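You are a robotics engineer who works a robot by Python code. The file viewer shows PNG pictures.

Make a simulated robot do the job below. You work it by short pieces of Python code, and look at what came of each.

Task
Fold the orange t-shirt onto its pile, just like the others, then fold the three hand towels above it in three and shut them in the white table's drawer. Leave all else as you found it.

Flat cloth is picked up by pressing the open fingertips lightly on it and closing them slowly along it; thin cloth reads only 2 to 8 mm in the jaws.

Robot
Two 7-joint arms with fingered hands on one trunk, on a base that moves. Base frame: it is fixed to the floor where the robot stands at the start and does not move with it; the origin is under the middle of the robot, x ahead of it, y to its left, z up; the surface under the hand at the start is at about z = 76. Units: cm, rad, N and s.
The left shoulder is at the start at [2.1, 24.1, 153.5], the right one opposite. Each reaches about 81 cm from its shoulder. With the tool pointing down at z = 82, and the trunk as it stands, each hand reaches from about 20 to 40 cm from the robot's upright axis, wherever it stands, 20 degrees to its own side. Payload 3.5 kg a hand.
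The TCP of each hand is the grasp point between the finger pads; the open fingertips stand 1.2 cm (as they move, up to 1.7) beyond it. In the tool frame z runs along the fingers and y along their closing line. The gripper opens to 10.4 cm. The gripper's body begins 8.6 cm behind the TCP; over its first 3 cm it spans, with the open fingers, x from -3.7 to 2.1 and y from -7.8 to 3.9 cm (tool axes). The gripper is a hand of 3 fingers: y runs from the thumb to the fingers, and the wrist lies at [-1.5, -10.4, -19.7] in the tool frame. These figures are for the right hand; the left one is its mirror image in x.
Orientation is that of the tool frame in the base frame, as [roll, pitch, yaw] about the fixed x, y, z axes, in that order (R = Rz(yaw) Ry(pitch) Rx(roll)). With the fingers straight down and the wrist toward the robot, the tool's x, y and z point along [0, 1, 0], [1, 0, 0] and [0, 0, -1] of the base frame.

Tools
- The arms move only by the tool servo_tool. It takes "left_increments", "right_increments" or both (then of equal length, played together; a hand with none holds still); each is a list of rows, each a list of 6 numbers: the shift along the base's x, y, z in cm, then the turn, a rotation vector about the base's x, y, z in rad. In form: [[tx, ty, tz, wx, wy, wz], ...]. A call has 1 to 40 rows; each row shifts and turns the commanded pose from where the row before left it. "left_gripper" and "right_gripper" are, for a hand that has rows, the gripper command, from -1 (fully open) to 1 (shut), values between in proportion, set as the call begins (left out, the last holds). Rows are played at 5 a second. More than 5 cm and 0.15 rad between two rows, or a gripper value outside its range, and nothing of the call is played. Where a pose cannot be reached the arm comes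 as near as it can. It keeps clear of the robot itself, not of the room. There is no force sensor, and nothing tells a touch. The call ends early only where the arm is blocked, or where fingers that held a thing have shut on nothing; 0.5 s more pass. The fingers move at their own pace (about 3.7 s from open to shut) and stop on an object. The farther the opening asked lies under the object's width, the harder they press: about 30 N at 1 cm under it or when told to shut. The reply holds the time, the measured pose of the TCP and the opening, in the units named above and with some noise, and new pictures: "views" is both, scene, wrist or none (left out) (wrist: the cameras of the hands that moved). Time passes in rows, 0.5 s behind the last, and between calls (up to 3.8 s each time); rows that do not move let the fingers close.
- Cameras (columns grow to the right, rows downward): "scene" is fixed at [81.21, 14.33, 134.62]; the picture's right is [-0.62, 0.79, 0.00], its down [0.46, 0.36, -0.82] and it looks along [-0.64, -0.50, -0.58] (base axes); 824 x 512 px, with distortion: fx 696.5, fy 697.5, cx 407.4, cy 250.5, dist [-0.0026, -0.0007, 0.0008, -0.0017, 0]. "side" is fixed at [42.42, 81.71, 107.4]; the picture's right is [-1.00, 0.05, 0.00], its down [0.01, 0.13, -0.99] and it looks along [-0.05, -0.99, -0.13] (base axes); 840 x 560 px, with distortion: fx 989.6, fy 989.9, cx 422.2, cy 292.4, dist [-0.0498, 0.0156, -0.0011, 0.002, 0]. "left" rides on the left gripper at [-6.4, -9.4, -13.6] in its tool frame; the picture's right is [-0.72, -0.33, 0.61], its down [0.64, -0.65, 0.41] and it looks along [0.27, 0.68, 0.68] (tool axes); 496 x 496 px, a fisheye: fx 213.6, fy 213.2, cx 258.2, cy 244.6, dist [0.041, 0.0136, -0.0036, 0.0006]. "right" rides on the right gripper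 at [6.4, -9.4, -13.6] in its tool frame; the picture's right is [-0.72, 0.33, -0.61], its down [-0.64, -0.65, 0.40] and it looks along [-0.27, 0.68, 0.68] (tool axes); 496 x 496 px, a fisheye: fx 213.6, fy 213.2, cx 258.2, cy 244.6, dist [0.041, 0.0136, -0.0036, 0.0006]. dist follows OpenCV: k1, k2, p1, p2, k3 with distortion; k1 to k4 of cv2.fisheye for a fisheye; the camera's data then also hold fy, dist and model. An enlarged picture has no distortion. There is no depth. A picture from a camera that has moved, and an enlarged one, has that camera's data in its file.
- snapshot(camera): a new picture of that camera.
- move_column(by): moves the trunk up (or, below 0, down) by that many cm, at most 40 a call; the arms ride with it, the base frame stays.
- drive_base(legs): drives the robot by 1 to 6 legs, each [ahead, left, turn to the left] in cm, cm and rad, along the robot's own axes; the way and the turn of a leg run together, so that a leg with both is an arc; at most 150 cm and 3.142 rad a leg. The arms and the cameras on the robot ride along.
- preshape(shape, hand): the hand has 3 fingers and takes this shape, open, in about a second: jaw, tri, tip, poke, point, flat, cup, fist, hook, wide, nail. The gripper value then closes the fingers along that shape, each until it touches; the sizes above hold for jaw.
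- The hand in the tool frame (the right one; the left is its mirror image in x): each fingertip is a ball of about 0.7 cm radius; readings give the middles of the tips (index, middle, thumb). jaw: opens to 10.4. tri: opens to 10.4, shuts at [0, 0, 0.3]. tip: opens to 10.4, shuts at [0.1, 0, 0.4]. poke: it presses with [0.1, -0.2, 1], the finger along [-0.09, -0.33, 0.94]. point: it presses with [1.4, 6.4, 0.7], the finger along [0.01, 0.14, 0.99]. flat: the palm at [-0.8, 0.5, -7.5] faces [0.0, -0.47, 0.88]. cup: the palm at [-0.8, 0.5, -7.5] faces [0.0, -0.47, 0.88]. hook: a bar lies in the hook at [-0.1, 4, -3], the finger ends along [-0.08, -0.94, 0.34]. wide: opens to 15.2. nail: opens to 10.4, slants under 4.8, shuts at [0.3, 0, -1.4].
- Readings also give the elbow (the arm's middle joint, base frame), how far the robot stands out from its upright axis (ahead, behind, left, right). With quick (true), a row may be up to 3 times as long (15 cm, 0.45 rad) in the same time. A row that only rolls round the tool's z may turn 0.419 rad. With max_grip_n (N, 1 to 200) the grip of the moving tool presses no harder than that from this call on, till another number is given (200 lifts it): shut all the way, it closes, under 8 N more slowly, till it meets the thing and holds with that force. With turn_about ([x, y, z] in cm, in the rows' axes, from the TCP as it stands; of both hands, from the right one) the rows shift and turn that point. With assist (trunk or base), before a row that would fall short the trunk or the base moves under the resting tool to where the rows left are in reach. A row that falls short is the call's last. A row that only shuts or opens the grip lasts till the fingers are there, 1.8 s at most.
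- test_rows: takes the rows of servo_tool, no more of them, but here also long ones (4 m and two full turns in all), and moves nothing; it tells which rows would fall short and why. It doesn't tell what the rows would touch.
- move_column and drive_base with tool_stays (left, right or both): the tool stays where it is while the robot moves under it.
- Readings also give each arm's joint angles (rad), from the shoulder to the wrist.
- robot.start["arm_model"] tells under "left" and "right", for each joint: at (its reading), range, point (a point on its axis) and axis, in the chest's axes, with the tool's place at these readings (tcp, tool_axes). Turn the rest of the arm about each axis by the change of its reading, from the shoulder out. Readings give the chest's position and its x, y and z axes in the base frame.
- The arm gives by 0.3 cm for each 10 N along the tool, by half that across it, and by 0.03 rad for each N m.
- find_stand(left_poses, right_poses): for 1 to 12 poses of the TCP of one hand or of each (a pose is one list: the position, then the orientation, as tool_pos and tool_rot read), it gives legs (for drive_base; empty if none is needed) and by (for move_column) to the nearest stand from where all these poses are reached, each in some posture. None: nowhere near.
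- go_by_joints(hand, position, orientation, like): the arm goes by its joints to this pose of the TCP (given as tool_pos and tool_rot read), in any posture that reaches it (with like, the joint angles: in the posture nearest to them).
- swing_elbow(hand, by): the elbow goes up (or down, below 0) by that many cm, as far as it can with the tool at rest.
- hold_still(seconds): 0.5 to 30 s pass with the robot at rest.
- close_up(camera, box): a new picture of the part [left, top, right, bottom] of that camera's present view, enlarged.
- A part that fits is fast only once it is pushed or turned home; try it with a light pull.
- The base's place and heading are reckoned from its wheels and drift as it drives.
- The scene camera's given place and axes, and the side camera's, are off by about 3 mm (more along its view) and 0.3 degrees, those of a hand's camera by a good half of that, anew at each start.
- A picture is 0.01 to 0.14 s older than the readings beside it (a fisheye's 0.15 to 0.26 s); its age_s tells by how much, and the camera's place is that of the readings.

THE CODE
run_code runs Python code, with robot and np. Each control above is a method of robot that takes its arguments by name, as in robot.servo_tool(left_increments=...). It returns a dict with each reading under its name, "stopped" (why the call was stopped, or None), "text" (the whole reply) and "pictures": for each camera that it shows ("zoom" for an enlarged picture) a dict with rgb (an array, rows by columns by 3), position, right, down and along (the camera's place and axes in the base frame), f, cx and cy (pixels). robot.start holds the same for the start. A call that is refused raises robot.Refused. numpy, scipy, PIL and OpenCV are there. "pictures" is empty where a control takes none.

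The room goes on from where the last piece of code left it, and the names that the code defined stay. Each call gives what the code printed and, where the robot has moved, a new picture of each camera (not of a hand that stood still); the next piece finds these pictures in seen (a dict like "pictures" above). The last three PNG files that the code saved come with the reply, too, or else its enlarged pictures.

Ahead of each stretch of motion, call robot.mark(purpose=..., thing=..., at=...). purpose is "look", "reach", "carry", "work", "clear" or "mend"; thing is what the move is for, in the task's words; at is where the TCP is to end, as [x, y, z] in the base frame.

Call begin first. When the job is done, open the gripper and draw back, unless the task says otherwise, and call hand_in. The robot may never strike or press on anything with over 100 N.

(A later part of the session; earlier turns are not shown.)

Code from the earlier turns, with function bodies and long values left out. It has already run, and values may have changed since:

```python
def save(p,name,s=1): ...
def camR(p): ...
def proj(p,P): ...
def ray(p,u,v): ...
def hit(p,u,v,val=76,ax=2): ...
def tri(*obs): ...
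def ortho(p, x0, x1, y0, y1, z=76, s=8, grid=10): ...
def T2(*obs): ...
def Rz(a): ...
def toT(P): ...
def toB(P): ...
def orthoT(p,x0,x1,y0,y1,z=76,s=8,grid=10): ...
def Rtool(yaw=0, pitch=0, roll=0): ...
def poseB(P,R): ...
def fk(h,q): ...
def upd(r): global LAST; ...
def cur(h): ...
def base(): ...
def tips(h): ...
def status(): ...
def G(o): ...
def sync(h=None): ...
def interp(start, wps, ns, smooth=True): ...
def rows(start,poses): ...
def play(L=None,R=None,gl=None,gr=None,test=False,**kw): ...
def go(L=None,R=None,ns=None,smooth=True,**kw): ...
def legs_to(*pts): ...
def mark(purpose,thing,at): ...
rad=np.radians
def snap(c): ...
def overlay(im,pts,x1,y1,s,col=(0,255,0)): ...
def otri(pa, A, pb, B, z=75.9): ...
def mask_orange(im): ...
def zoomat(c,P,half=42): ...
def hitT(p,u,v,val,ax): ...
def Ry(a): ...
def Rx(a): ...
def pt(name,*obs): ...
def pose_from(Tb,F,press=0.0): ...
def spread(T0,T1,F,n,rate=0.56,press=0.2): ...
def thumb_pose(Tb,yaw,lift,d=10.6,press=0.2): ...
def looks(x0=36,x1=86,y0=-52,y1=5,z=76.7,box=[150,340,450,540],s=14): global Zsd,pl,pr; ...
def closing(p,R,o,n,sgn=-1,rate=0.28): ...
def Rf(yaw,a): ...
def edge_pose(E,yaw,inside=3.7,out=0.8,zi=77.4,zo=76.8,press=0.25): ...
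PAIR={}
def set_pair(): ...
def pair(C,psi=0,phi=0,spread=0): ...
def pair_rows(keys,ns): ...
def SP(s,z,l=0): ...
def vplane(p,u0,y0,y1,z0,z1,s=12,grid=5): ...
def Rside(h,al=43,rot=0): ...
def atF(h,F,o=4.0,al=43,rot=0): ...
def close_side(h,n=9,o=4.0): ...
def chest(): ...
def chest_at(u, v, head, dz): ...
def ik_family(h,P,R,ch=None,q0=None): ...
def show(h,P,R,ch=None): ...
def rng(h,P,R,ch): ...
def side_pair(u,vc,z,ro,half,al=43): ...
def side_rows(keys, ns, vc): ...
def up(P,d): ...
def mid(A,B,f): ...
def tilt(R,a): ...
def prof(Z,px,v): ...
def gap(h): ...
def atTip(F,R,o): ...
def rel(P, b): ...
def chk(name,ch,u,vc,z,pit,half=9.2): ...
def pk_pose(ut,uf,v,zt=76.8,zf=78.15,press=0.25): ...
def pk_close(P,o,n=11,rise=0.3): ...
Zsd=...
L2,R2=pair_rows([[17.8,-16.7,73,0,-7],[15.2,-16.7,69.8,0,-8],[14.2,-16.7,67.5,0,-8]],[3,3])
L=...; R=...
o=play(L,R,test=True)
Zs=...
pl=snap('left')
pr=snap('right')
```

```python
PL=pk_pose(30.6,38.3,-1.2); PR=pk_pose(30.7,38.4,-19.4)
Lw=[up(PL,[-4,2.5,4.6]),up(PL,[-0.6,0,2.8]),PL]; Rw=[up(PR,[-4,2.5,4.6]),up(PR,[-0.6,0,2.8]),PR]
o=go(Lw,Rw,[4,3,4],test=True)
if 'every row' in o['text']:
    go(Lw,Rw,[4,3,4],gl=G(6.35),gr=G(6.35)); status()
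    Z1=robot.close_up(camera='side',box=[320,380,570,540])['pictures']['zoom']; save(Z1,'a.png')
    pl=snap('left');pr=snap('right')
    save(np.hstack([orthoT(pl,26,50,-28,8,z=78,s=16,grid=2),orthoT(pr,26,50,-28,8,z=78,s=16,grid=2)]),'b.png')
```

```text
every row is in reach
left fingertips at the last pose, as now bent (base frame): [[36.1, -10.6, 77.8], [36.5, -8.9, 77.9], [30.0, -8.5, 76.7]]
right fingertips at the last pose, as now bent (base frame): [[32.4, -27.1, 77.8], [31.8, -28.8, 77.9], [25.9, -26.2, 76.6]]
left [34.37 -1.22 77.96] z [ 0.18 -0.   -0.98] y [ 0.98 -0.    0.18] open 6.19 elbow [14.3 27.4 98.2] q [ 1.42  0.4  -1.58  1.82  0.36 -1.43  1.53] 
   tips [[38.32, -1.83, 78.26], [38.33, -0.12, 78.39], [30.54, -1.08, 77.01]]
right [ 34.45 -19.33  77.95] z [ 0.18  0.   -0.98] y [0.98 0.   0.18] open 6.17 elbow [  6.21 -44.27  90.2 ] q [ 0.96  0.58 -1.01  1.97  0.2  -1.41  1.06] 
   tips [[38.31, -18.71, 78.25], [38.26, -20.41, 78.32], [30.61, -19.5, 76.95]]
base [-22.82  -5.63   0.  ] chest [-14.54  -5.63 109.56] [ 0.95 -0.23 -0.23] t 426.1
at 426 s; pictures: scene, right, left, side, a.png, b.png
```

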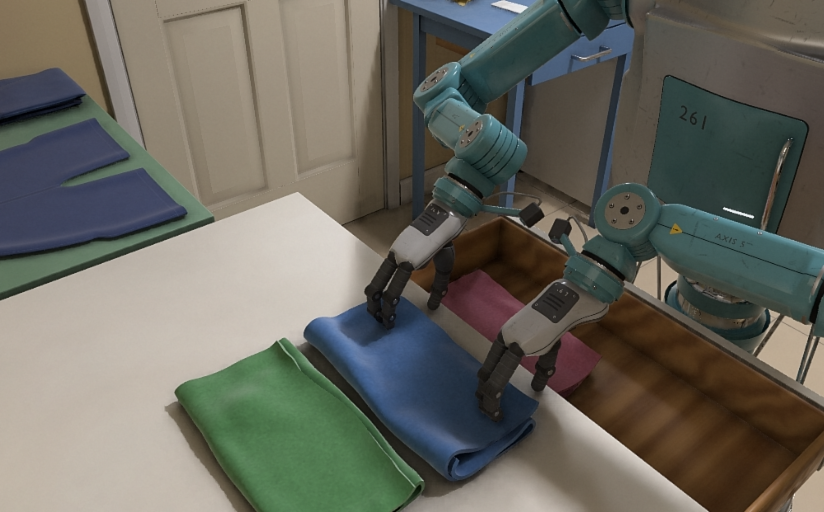

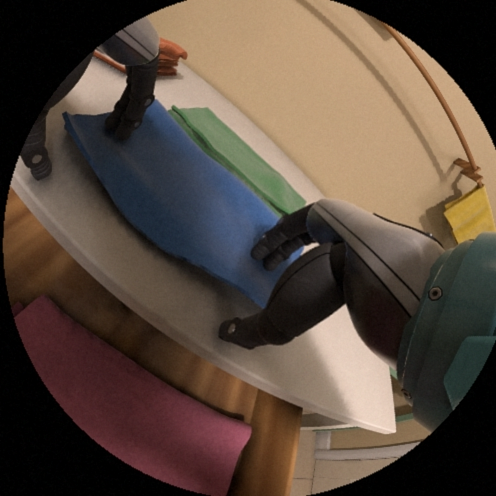

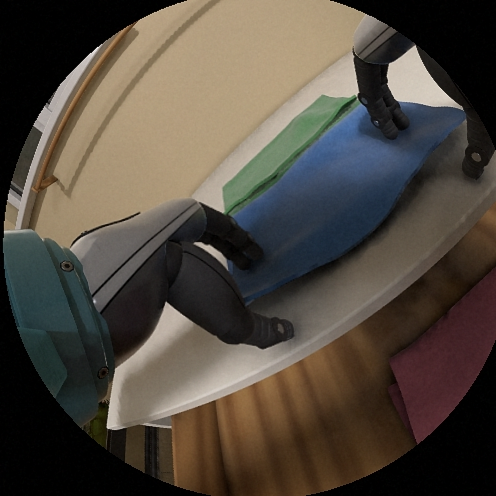

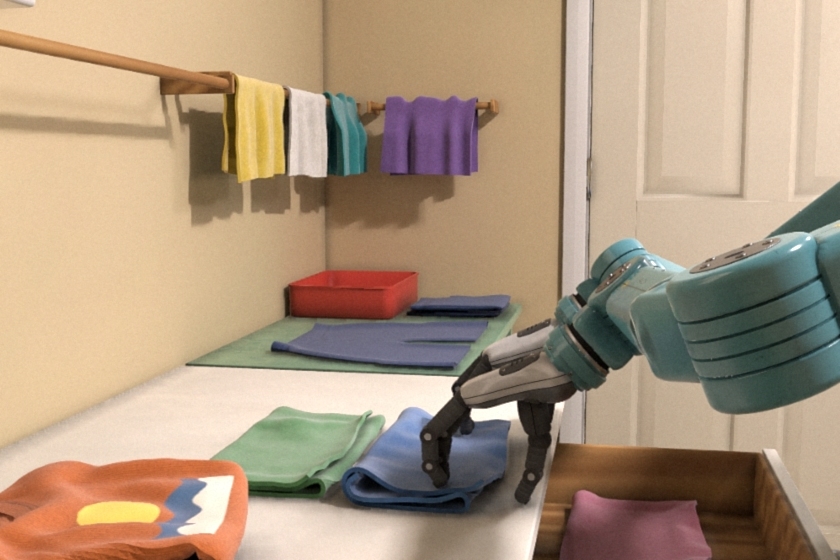

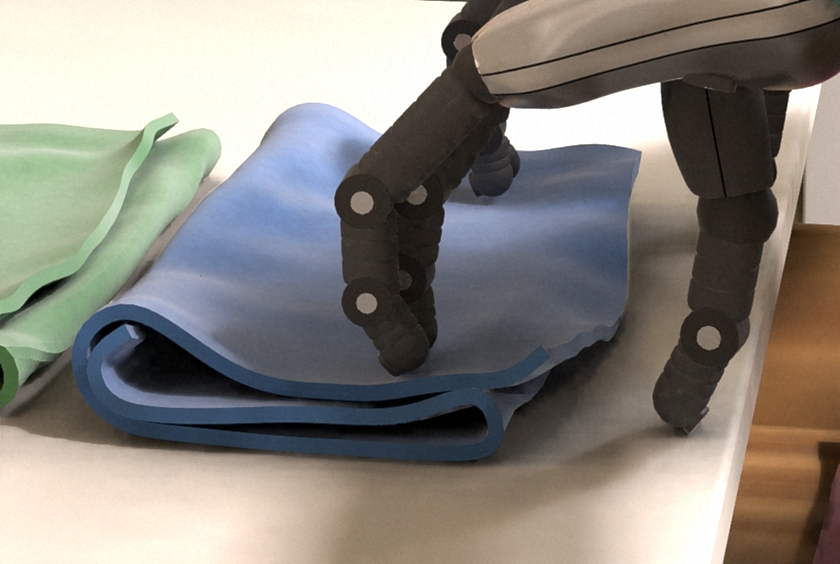

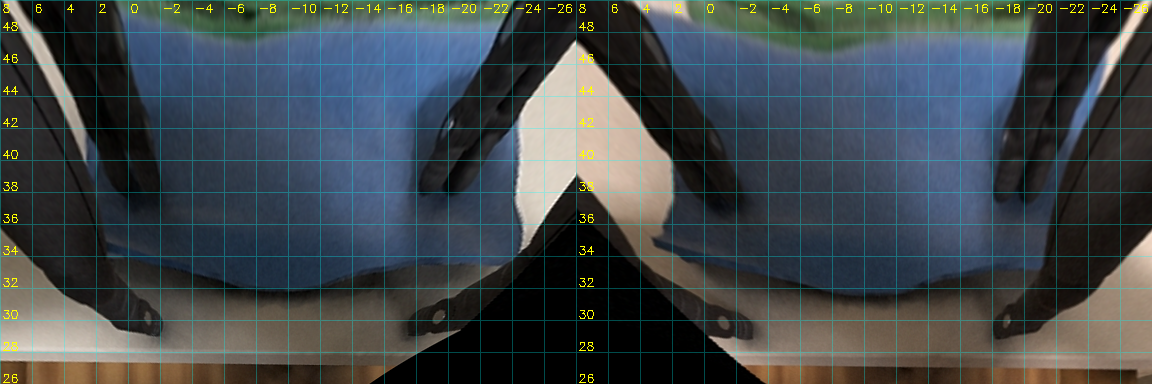

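```python
def scoop(uf,v,o,zt=76.62,dz=1.3,pmax=30,adv=0.5,dmin=1.7,extra=2):
    out=[];d0=o+1.44; n=int(np.ceil((d0-dmin)/0.56))
    for i in range(1,n+1+extra):
        d=max(d0-0.56*i,dmin); a=min(np.arcsin(min(dz/d,1)),rad(pmax)); f=(d0-d)/(d0-dmin)
        F=np.array([uf+adv*f,v,zt+d*np.sin(a)]); Tb=np.array([F[0]-d*np.cos(a),v,zt]); R=Rtool(0,a)
        out.append(((F+Tb)/2-0.36*R[:,2],R))
    return out
L=scoop(38.3,-1.2,6.2); R=scoop(38.4,-19.4,6.2)
o=play(L,R,test=True)
if 'every row' in o['text']:
    play(L,R,gl=1,gr=1); print('gaps',gap('left'),gap('right')); status()
    Z1=robot.close_up(camera='side',box=[320,380,570,540])['pictures']['zoom']; save(Z1,'a.png')
    set_pair(); C=PAIR['C']; print(C)
    mark('carry','blue hand towel',(22,7.5,80))
    L,R=pair_rows([[*C,0,0],[C[0]-0.4,C[1],C[2]+4.5,0,-8]],[4])
    play(L,R); print('gaps',gap('left'),gap('right'))
    a=zoomat('left',cur('right')[0]+[0,2,-1],45); b=zoomat('right',cur('left')[0]+[0,-2,-1],45)
    save(np.hstack([b['rgb'],a['rgb']]),'b.png')
    save(robot.close_up(camera='side',box=[320,380,570,540])['pictures']['zoom'],'c.png')
```

```text
every row is in reach
left fingertips at the last pose, as now bent (base frame): [[39.9, -11.5, 79.0], [40.2, -9.8, 79.1], [33.4, -9.2, 75.2]]
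right fingertips at the last pose, as now bent (base frame): [[36.0, -28.1, 79.0], [35.5, -29.7, 79.0], [29.3, -27.1, 75.1]]
gaps 1.69 1.9
left [37.79 -1.29 77.87] z [ 0.5  -0.   -0.86] y [0.86 0.   0.5 ] open 0.13 elbow [13.71 26.84 96.4 ] q [ 1.37  0.38 -1.71  1.77 -0.09 -1.4   1.72] 
   tips [[38.26, -1.87, 77.8], [38.31, -0.55, 77.72], [36.76, -1.38, 77.04]]
right [ 38.04 -19.28  77.99] z [ 0.51  0.01 -0.86] y [0.86 0.   0.51] open 0.07 elbow [  3.97 -44.4   88.3 ] q [ 0.85  0.59 -1.07  1.92 -0.26 -1.16  1.25] 
   tips [[38.68, -18.67, 77.8], [38.64, -20.39, 77.75], [36.91, -19.33, 76.99]]
base [-22.81  -5.63   0.  ] chest [-14.54  -5.61 109.53] [ 0.95 -0.23 -0.23] t 429.2
[ 37.93 -10.3   77.36]
gaps 1.57 1.43
at 432 s; pictures: scene, right, left, side, a.png, b.png, c.png
```

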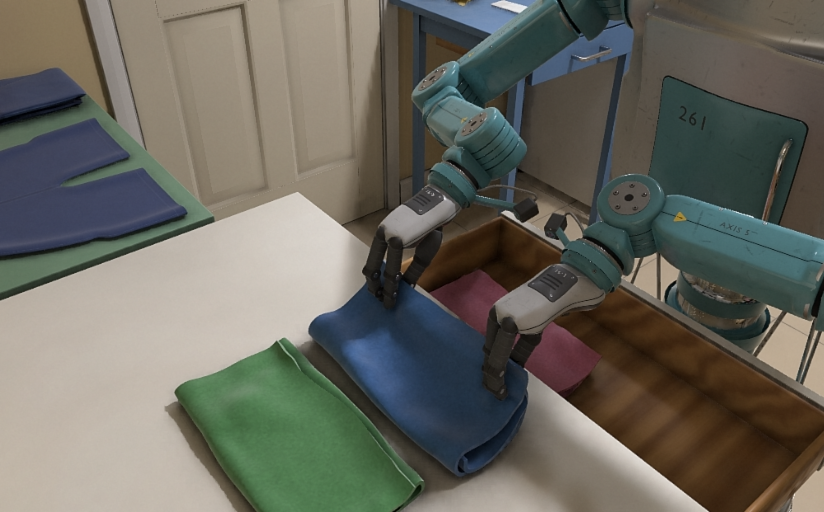

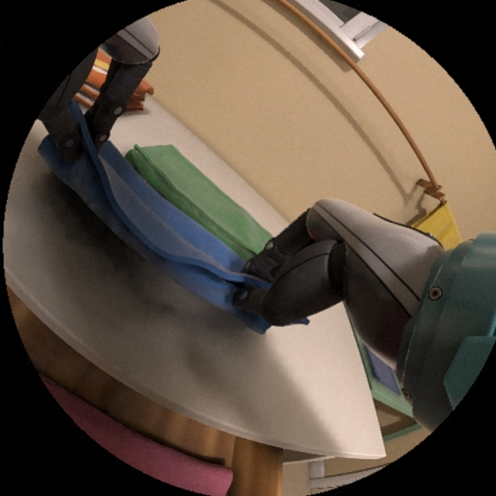

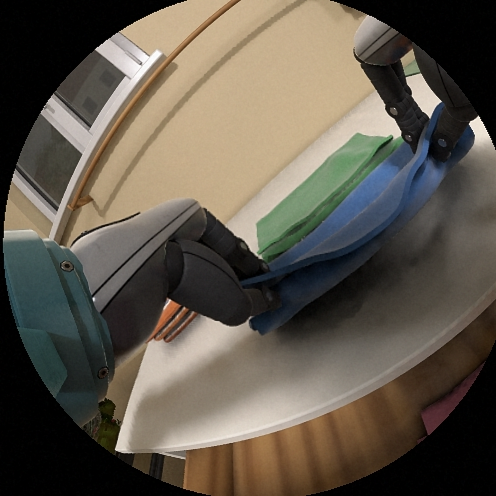

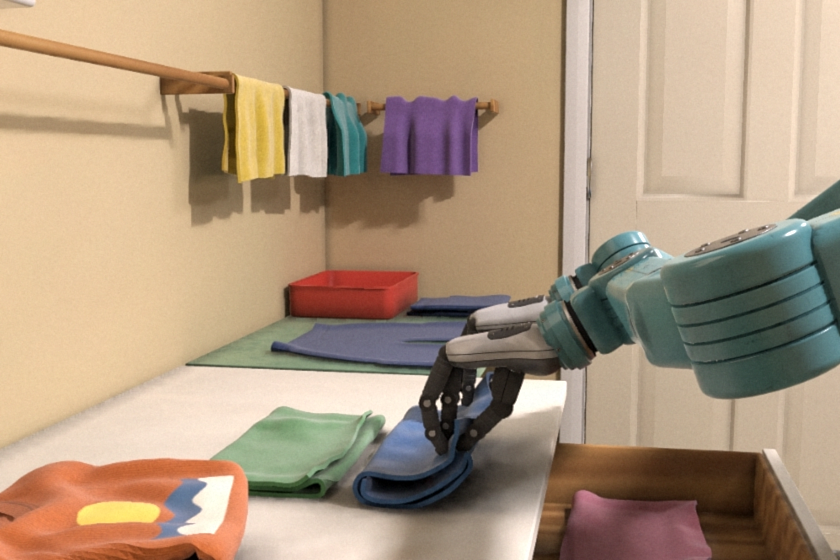

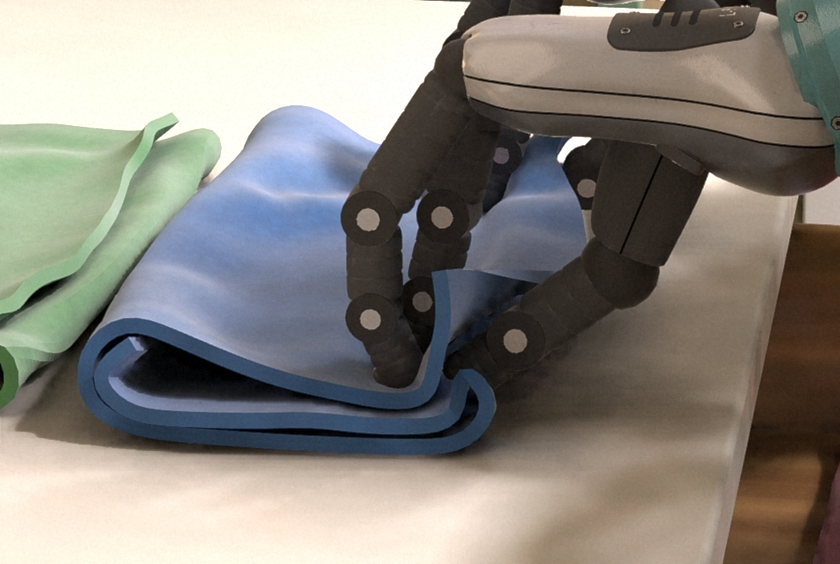

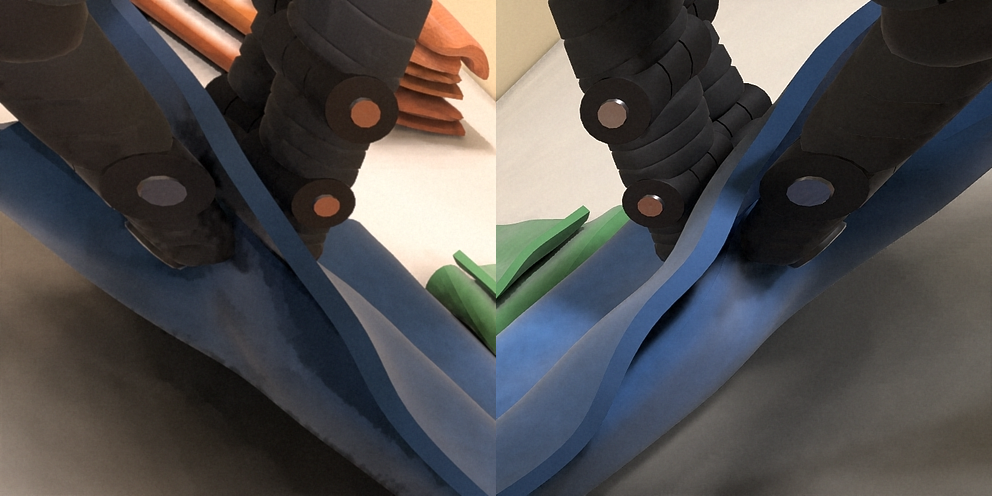

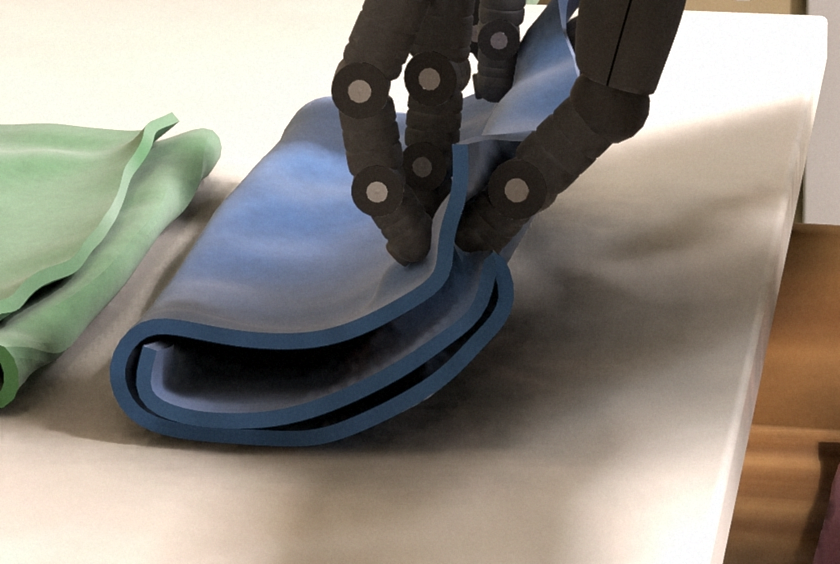

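```python
L,R=pair_rows([[C[0]-0.4,C[1],C[2]+4.5,0,-8],[34.5,-9.8,87.5,0,-14],[28,-4,89.5,0,-18],[23.8,4,88.5,0,-19],[23.3,7.3,86,0,-19]],[4,4,4,3])
o=play(L,R,test=True)
if 'every row' in o['text']:
    play(L,R); status(); print('gaps',gap('left'),gap('right'))
    pl=snap('left');pr=snap('right')
    save(np.hstack([orthoT(pl,0,32,-12,28,z=73.2,s=15,grid=2),orthoT(pr,0,32,-12,28,z=73.2,s=15,grid=2)]),'a.png')
    Zsd=robot.close_up(camera='side',box=[470,360,770,560])['pictures']['zoom']; save(Zsd,'b.png')
    Zs=robot.close_up(camera='scene',box=[480,290,824,512])['pictures']['zoom']; save(Zs,'c.png')
```

```text
left hand would fall short: row 12, 13 (row 12: joint 4 at its end (1 is at the shoulder); short by 1.6 cm and 0.0 rad; the last pose is in reach with the trunk moved by 5.0 cm; with assist the robot looks for a place from which the rows are in reach)
left fingertips at the last pose, as now bent (base frame): [[26.6, 9.8, 85.7], [27.1, 11.5, 85.6], [25.2, 10.6, 85.5]]
right fingertips at the last pose, as now bent (base frame): [[22.9, -6.7, 85.6], [22.3, -8.3, 85.6], [21.3, -6.9, 85.5]]
at 432 s; pictures: scene, side
```

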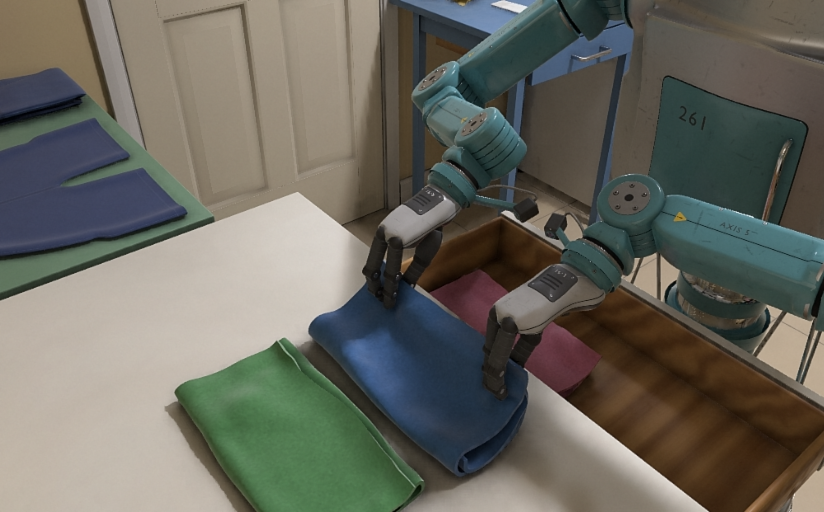

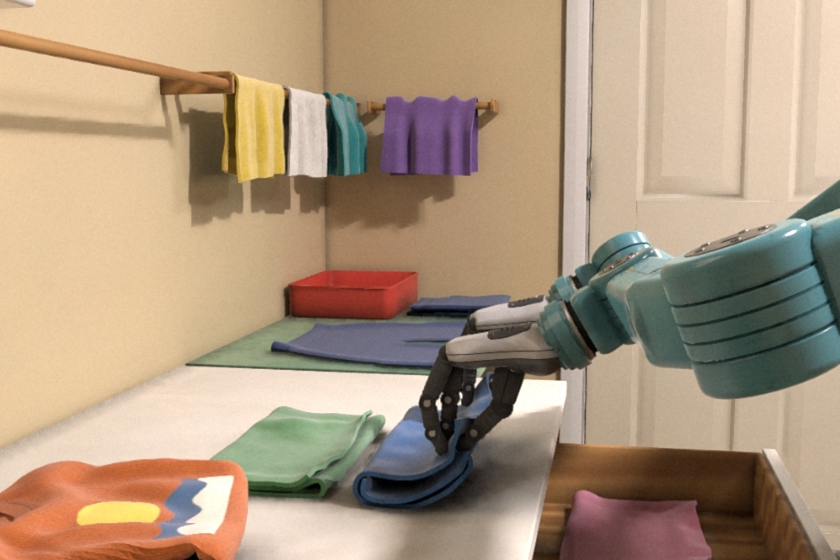

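```python
K1=[[C[0]-0.4,C[1],C[2]+4.5,0,-8],[34,-9.8,87,0,-17],[27.5,-4,88,0,-25],[24.3,4,86.7,0,-28],[24,7.3,85.5,0,-28]]
K2=[[24,7.3,85.5,0,-28],[23.6,7.3,80.5,0,-28],[23.2,7.3,77.8,0,-28],[20.5,7.3,76.2,0,-28],[16.6,7.3,73,0,-28],[14,7.3,69.8,0,-27],[13,7.3,67.5,0,-26]]
L,R=pair_rows(K1,[4,4,4,3]); L2,R2=pair_rows(K2,[3,2,3,3,3,3])
o=play(L+L2,R+R2,test=True)
if 'every row' in o['text']:
    play(L,R); status(); print('gaps',gap('left'),gap('right'))
    pl=snap('left');pr=snap('right')
    save(np.hstack([orthoT(pl,0,32,-12,28,z=73.2,s=15,grid=2),orthoT(pr,0,32,-12,28,z=73.2,s=15,grid=2)]),'a.png')
    Zsd=robot.close_up(camera='side',box=[470,360,770,560])['pictures']['zoom']; save(Zsd,'b.png')
    Zs=robot.close_up(camera='scene',box=[480,290,824,512])['pictures']['zoom']; save(Zs,'c.png')
```

```text
every row is in reach
left fingertips at the last pose, as now bent (base frame): [[16.5, 12.2, 67.1], [17.0, 13.9, 67.0], [15.1, 13.1, 67.1]]
right fingertips at the last pose, as now bent (base frame): [[12.8, -4.3, 67.0], [12.2, -5.9, 67.1], [11.3, -4.4, 67.1]]
left [23.97 16.29 85.52] z [ 0.03 -0.   -1.  ] y [ 1.   -0.    0.03] open 0.0 elbow [  3.01  44.02 104.3 ] q [ 1.48  1.1  -1.39  2.43  0.73 -1.44  1.34] 
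   tips [[24.17, 15.76, 85.18], [24.23, 17.53, 85.19], [22.71, 16.34, 85.2]]
right [24.09 -1.87 85.5 ] z [ 0.04 -0.   -1.  ] y [ 1.   -0.    0.04] open 0.0 elbow [ 15.58 -30.2   97.5 ] q [ 1.4   0.11 -1.36  1.97  0.53 -1.93  1.53] 
   tips [[24.52, -1.13, 85.1], [24.36, -2.96, 85.13], [22.9, -1.77, 85.16]]
base [-22.82  -5.63   0.  ] chest [-14.41  -5.64 109.48] [ 0.95 -0.23 -0.23] t 435.7
gaps 1.49 1.54
at 436 s; pictures: scene, right, left, side, a.png, b.png, c.png
```

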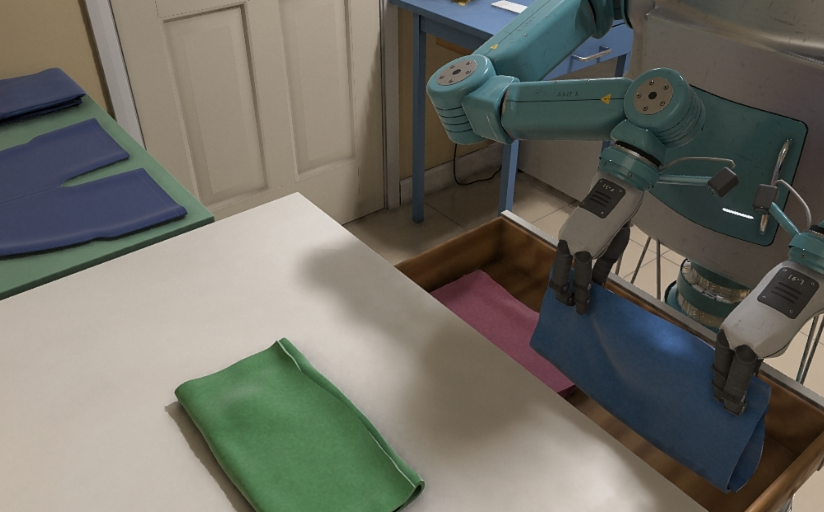

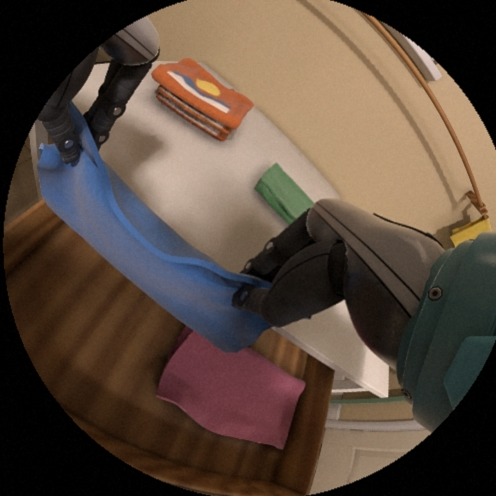

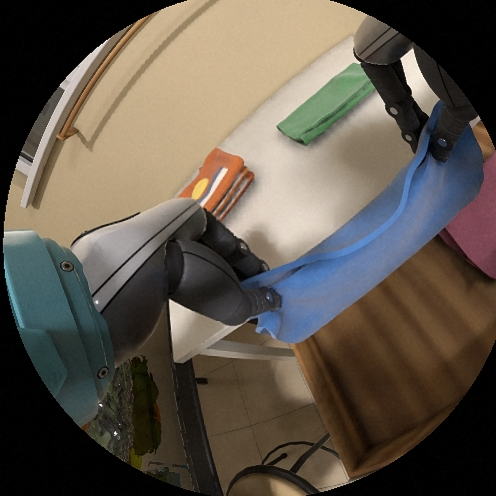

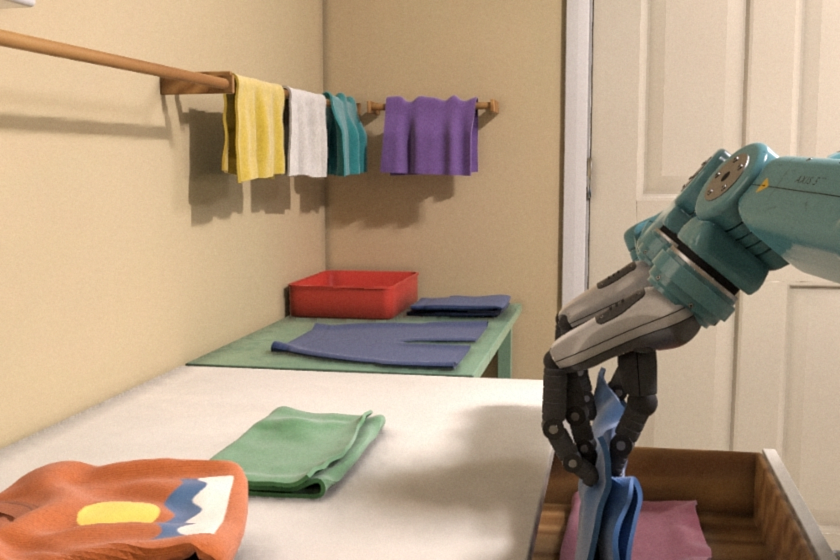

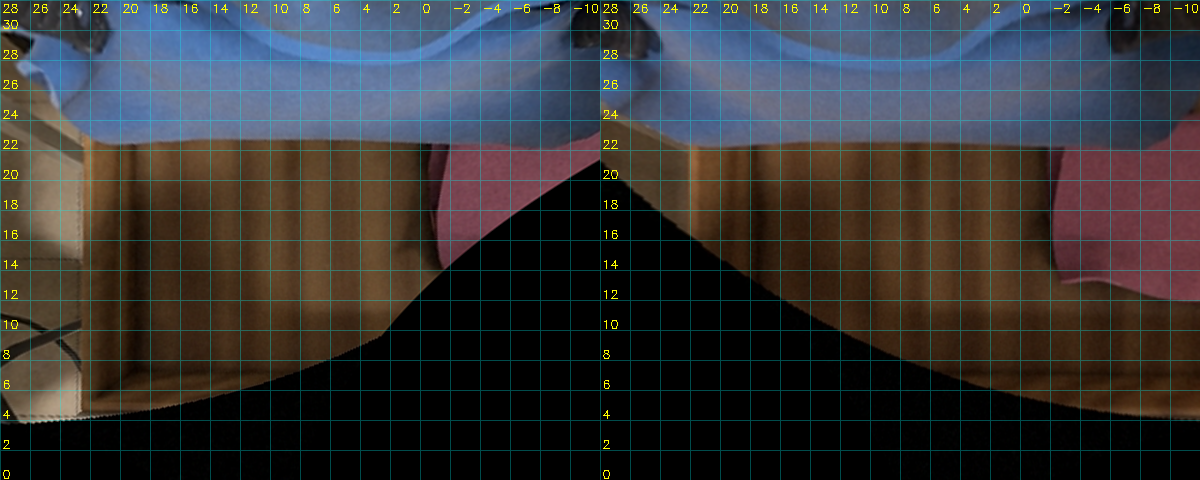

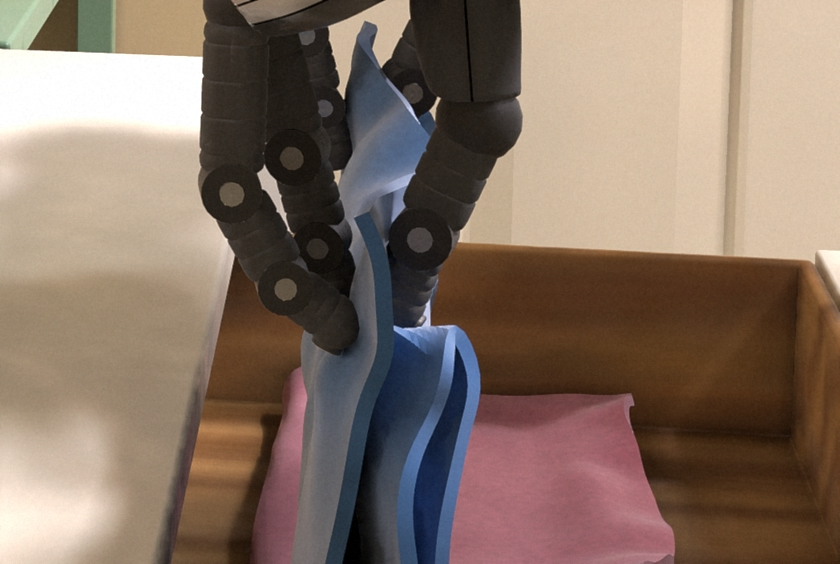

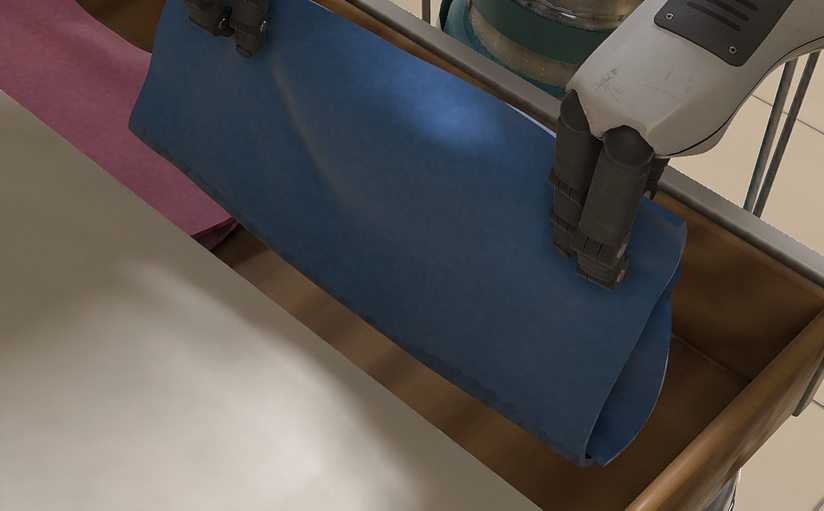

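```python
K2=[[24,7.3,85.5,0,-28],[23.8,7.0,80.5,0,-28],[23.4,7.0,77.6,0,-28],[20.8,7.0,76.0,0,-28],[17,7.0,73,0,-28],[14.5,7.0,69.9,0,-27],[13.6,7.0,67.6,0,-26]]
L2,R2=pair_rows(K2,[3,2,3,3,3,3])
o=play(L2,R2,test=True)
if 'every row' in o['text']:
    mark('carry','blue hand towel',(13.6,7,67.6))
    play(L2,R2); status()
    pl=snap('left');pr=snap('right')
    save(np.hstack([orthoT(pl,0,32,-14,26,z=67.5,s=15,grid=2),orthoT(pr,0,32,-14,26,z=67.5,s=15,grid=2)]),'a.png')
    Zs=robot.close_up(camera='scene',box=[480,290,824,512])['pictures']['zoom']; save(Zs,'c.png')
```

```text
every row is in reach
left fingertips at the last pose, as now bent (base frame): [[17.0, 11.8, 67.3], [17.4, 13.5, 67.3], [15.7, 12.7, 67.3]]
right fingertips at the last pose, as now bent (base frame): [[13.4, -4.7, 67.2], [12.8, -6.3, 67.2], [11.7, -4.9, 67.2]]
left [13.55 16.03 67.69] z [ 0.07 -0.   -1.  ] y [1.   0.   0.07] open 0.0 elbow [-2.06 43.73 96.  ] q [ 0.93  1.08 -1.71  2.4  -0.14 -1.32  1.68] 
   tips [[13.77, 15.51, 67.35], [13.73, 17.24, 67.23], [12.3, 16.08, 67.33]]
right [13.64 -2.17 67.63] z [ 0.07 -0.01 -1.  ] y [1.   0.   0.07] open 0.0 elbow [  9.76 -30.36  88.5 ] q [ 1.09  0.11 -1.82  1.95  0.1  -1.81  1.84] 
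   tips [[14.07, -1.45, 67.18], [13.93, -3.27, 67.27], [12.47, -2.08, 67.26]]
base [-22.82  -5.63   0.  ] chest [-14.43  -5.64 109.48] [ 0.95 -0.23 -0.23] t 439.7
at 440 s; pictures: scene, right, left, side, a.png, c.png
```

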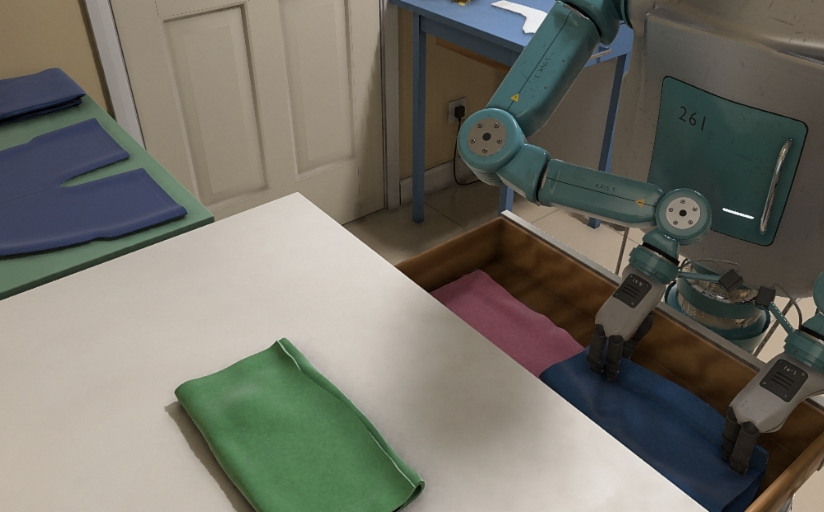

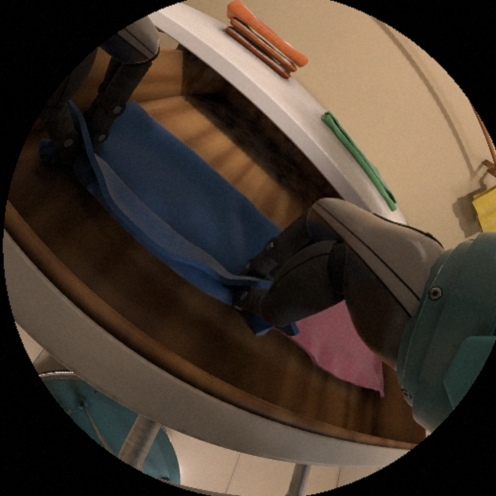

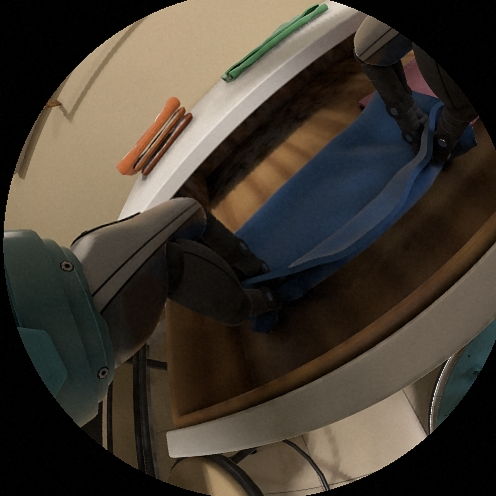

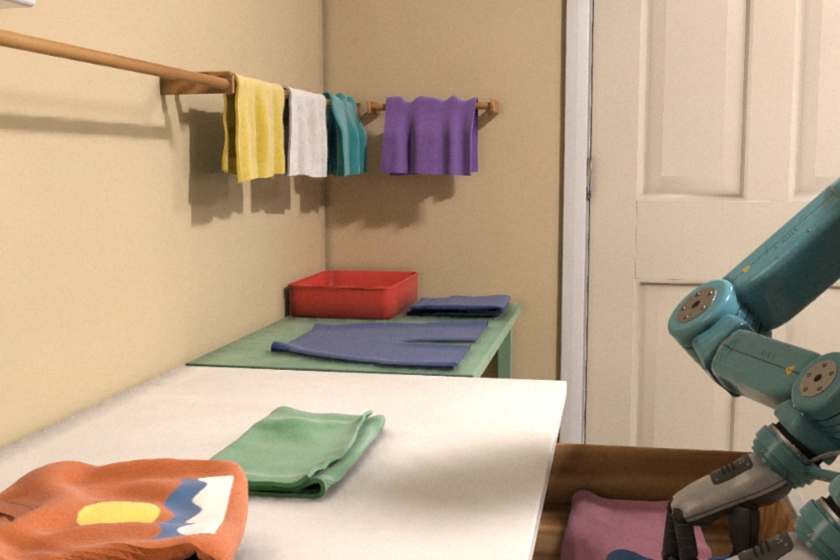

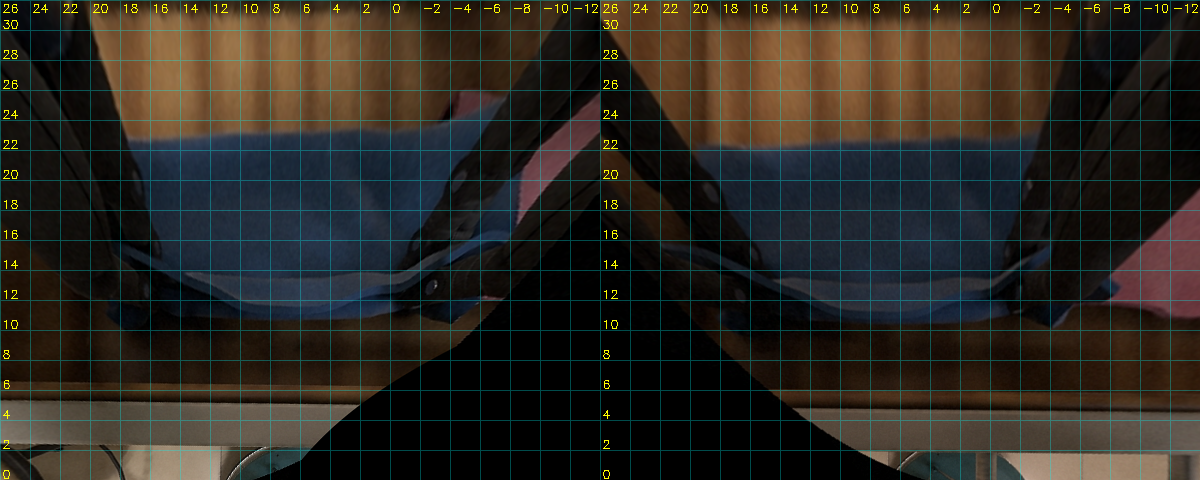

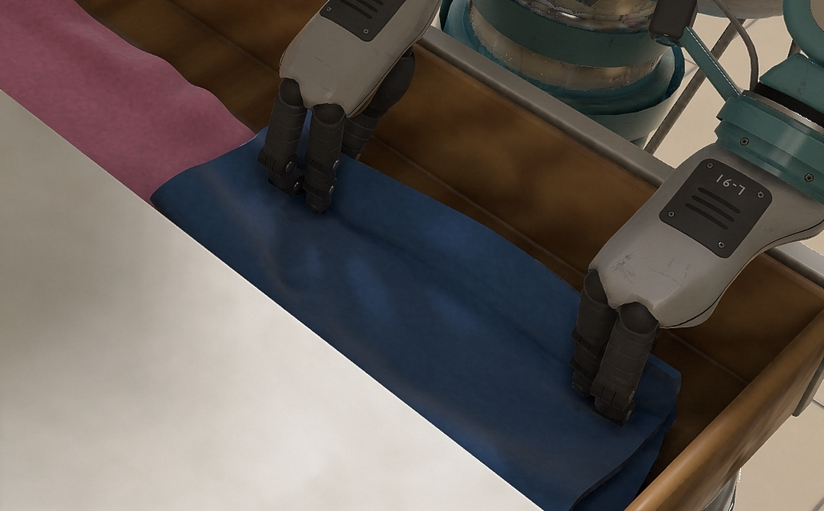

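```python
mark('clear','blue hand towel',(20,5,82))
L,R=pair_rows([[13.6,7,67.6,0,-26],[13.6,7,67.8,0,-26],[13.3,7,68.05,0,-26],[12.6,7,70.7,0,-27],[14.5,7,76,0,-29],[22,4,82.5,0,-28]],[5,5,3,3,4])
o=play(L,R,test=True)
if 'every row' in o['text']:
    play(L,R,gl=G(5.8),gr=G(5.8)); status()
    pl=snap('left');pr=snap('right')
    save(np.hstack([orthoT(pl,0,32,-14,26,z=67.5,s=15,grid=2),orthoT(pr,0,32,-14,26,z=67.5,s=15,grid=2)]),'a.png')
    Zs=robot.close_up(camera='scene',box=[480,290,824,512])['pictures']['zoom']; save(Zs,'c.png')
    save(np.hstack([orthoT(pl,40,68,-30,10,z=77.5,s=15,grid=2),orthoT(pr,40,68,-30,10,z=77.5,s=15,grid=2)]),'b.png')
```

```text
left hand would fall short: row 14, 15, 16, 17 (row 14: joint 4 at its end (1 is at the shoulder); short by 1.6 cm and 0.017 rad; another posture of the arm reaches the last pose; with assist the robot looks for a place from which the rows are in reach)
right hand would fall short: row 13, 14 (row 13: the arm would meet the robot's body; short by 1.2 cm and 0.0 rad; another posture of the arm reaches the last pose; with assist the robot looks for a place from which the rows are in reach)
left fingertips at the last pose, as now bent (base frame): [[24.5, 6.9, 82.2], [24.9, 8.6, 82.1], [23.2, 7.8, 82.2]]
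right fingertips at the last pose, as now bent (base frame): [[20.8, -9.6, 82.0], [20.2, -11.2, 82.1], [19.1, -9.8, 82.1]]
at 440 s; pictures: scene, side
```

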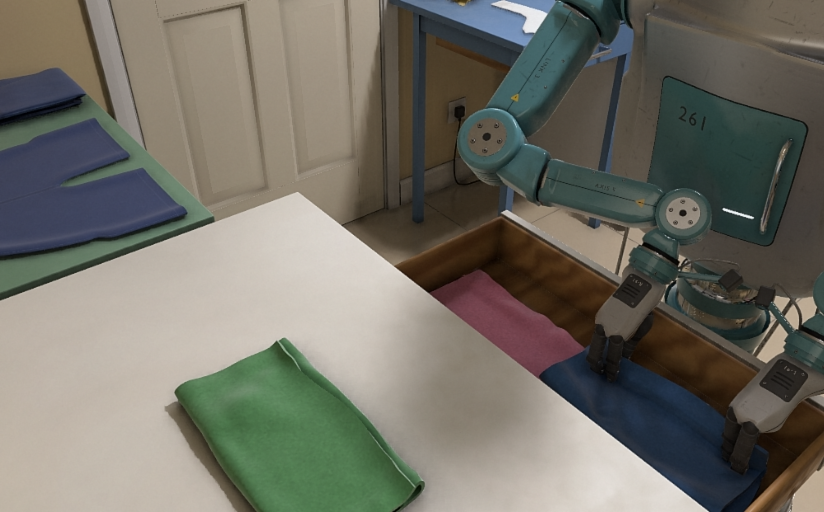

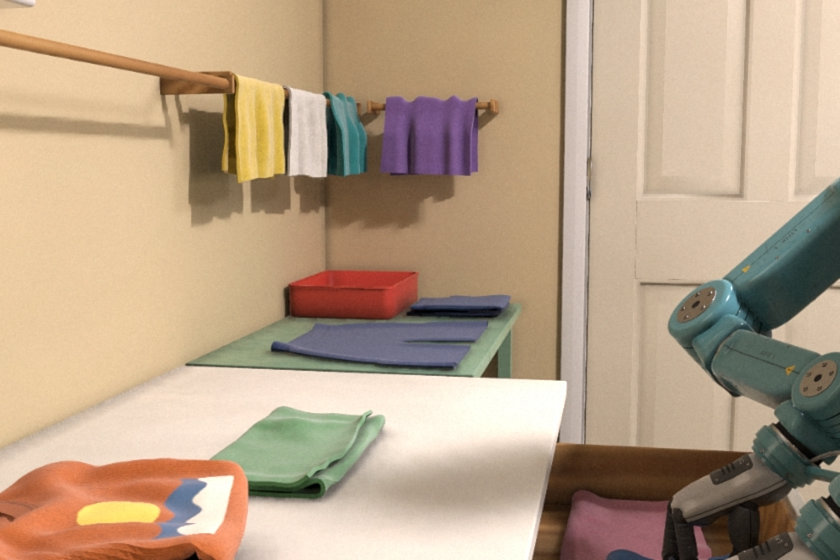

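```python
L,R=pair_rows([[13.6,7,67.6,0,-26],[13.6,7,67.8,0,-26],[13.4,7,68.1,0,-27],[13.2,7,70.9,0,-35],[16,6.5,75.5,0,-37],[23,4,82.5,0,-29]],[5,5,3,3,4])
o=play(L,R,test=True)
if 'every row' in o['text']:
    play(L,R,gl=G(5.8),gr=G(5.8)); status()
    pl=snap('left');pr=snap('right')
    save(np.hstack([orthoT(pl,0,32,-14,26,z=67.5,s=15,grid=2),orthoT(pr,0,32,-14,26,z=67.5,s=15,grid=2)]),'a.png')
    Zs=robot.close_up(camera='scene',box=[480,290,824,512])['pictures']['zoom']; save(Zs,'c.png')
    save(np.hstack([orthoT(pl,40,68,-30,10,z=77.5,s=15,grid=2),orthoT(pr,40,68,-30,10,z=77.5,s=15,grid=2)]),'b.png')
```

```text
every row is in reach
left fingertips at the last pose, as now bent (base frame): [[25.4, 6.7, 82.1], [25.9, 8.4, 82.0], [24.1, 7.6, 82.2]]
right fingertips at the last pose, as now bent (base frame): [[21.8, -9.8, 82.0], [21.2, -11.4, 82.1], [20.1, -10.1, 82.1]]
left [23.   13.   82.59] z [ 0.02 -0.   -1.  ] y [ 1.   -0.    0.02] open 5.83 elbow [  5.41  41.72 101.7 ] q [ 1.4   0.97 -1.42  2.42  0.62 -1.51  1.43] 
   tips [[26.62, 12.4, 82.25], [26.56, 14.07, 82.32], [19.25, 12.92, 82.2]]
right [23.12 -5.2  82.5 ] z [ 0.02 -0.   -1.  ] y [1.   0.   0.02] open 5.78 elbow [ 15.74 -34.27  99.  ] q [ 1.46  0.25 -1.5   2.07  0.6  -1.82  1.66] 
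   tips [[26.79, -4.65, 82.15], [26.72, -6.34, 82.14], [19.38, -5.19, 82.09]]
base [-22.82  -5.63   0.  ] chest [-14.43  -5.62 109.49] [ 0.95 -0.23 -0.23] t 445.1
at 445 s; pictures: scene, right, left, side, a.png, c.png, b.png
```

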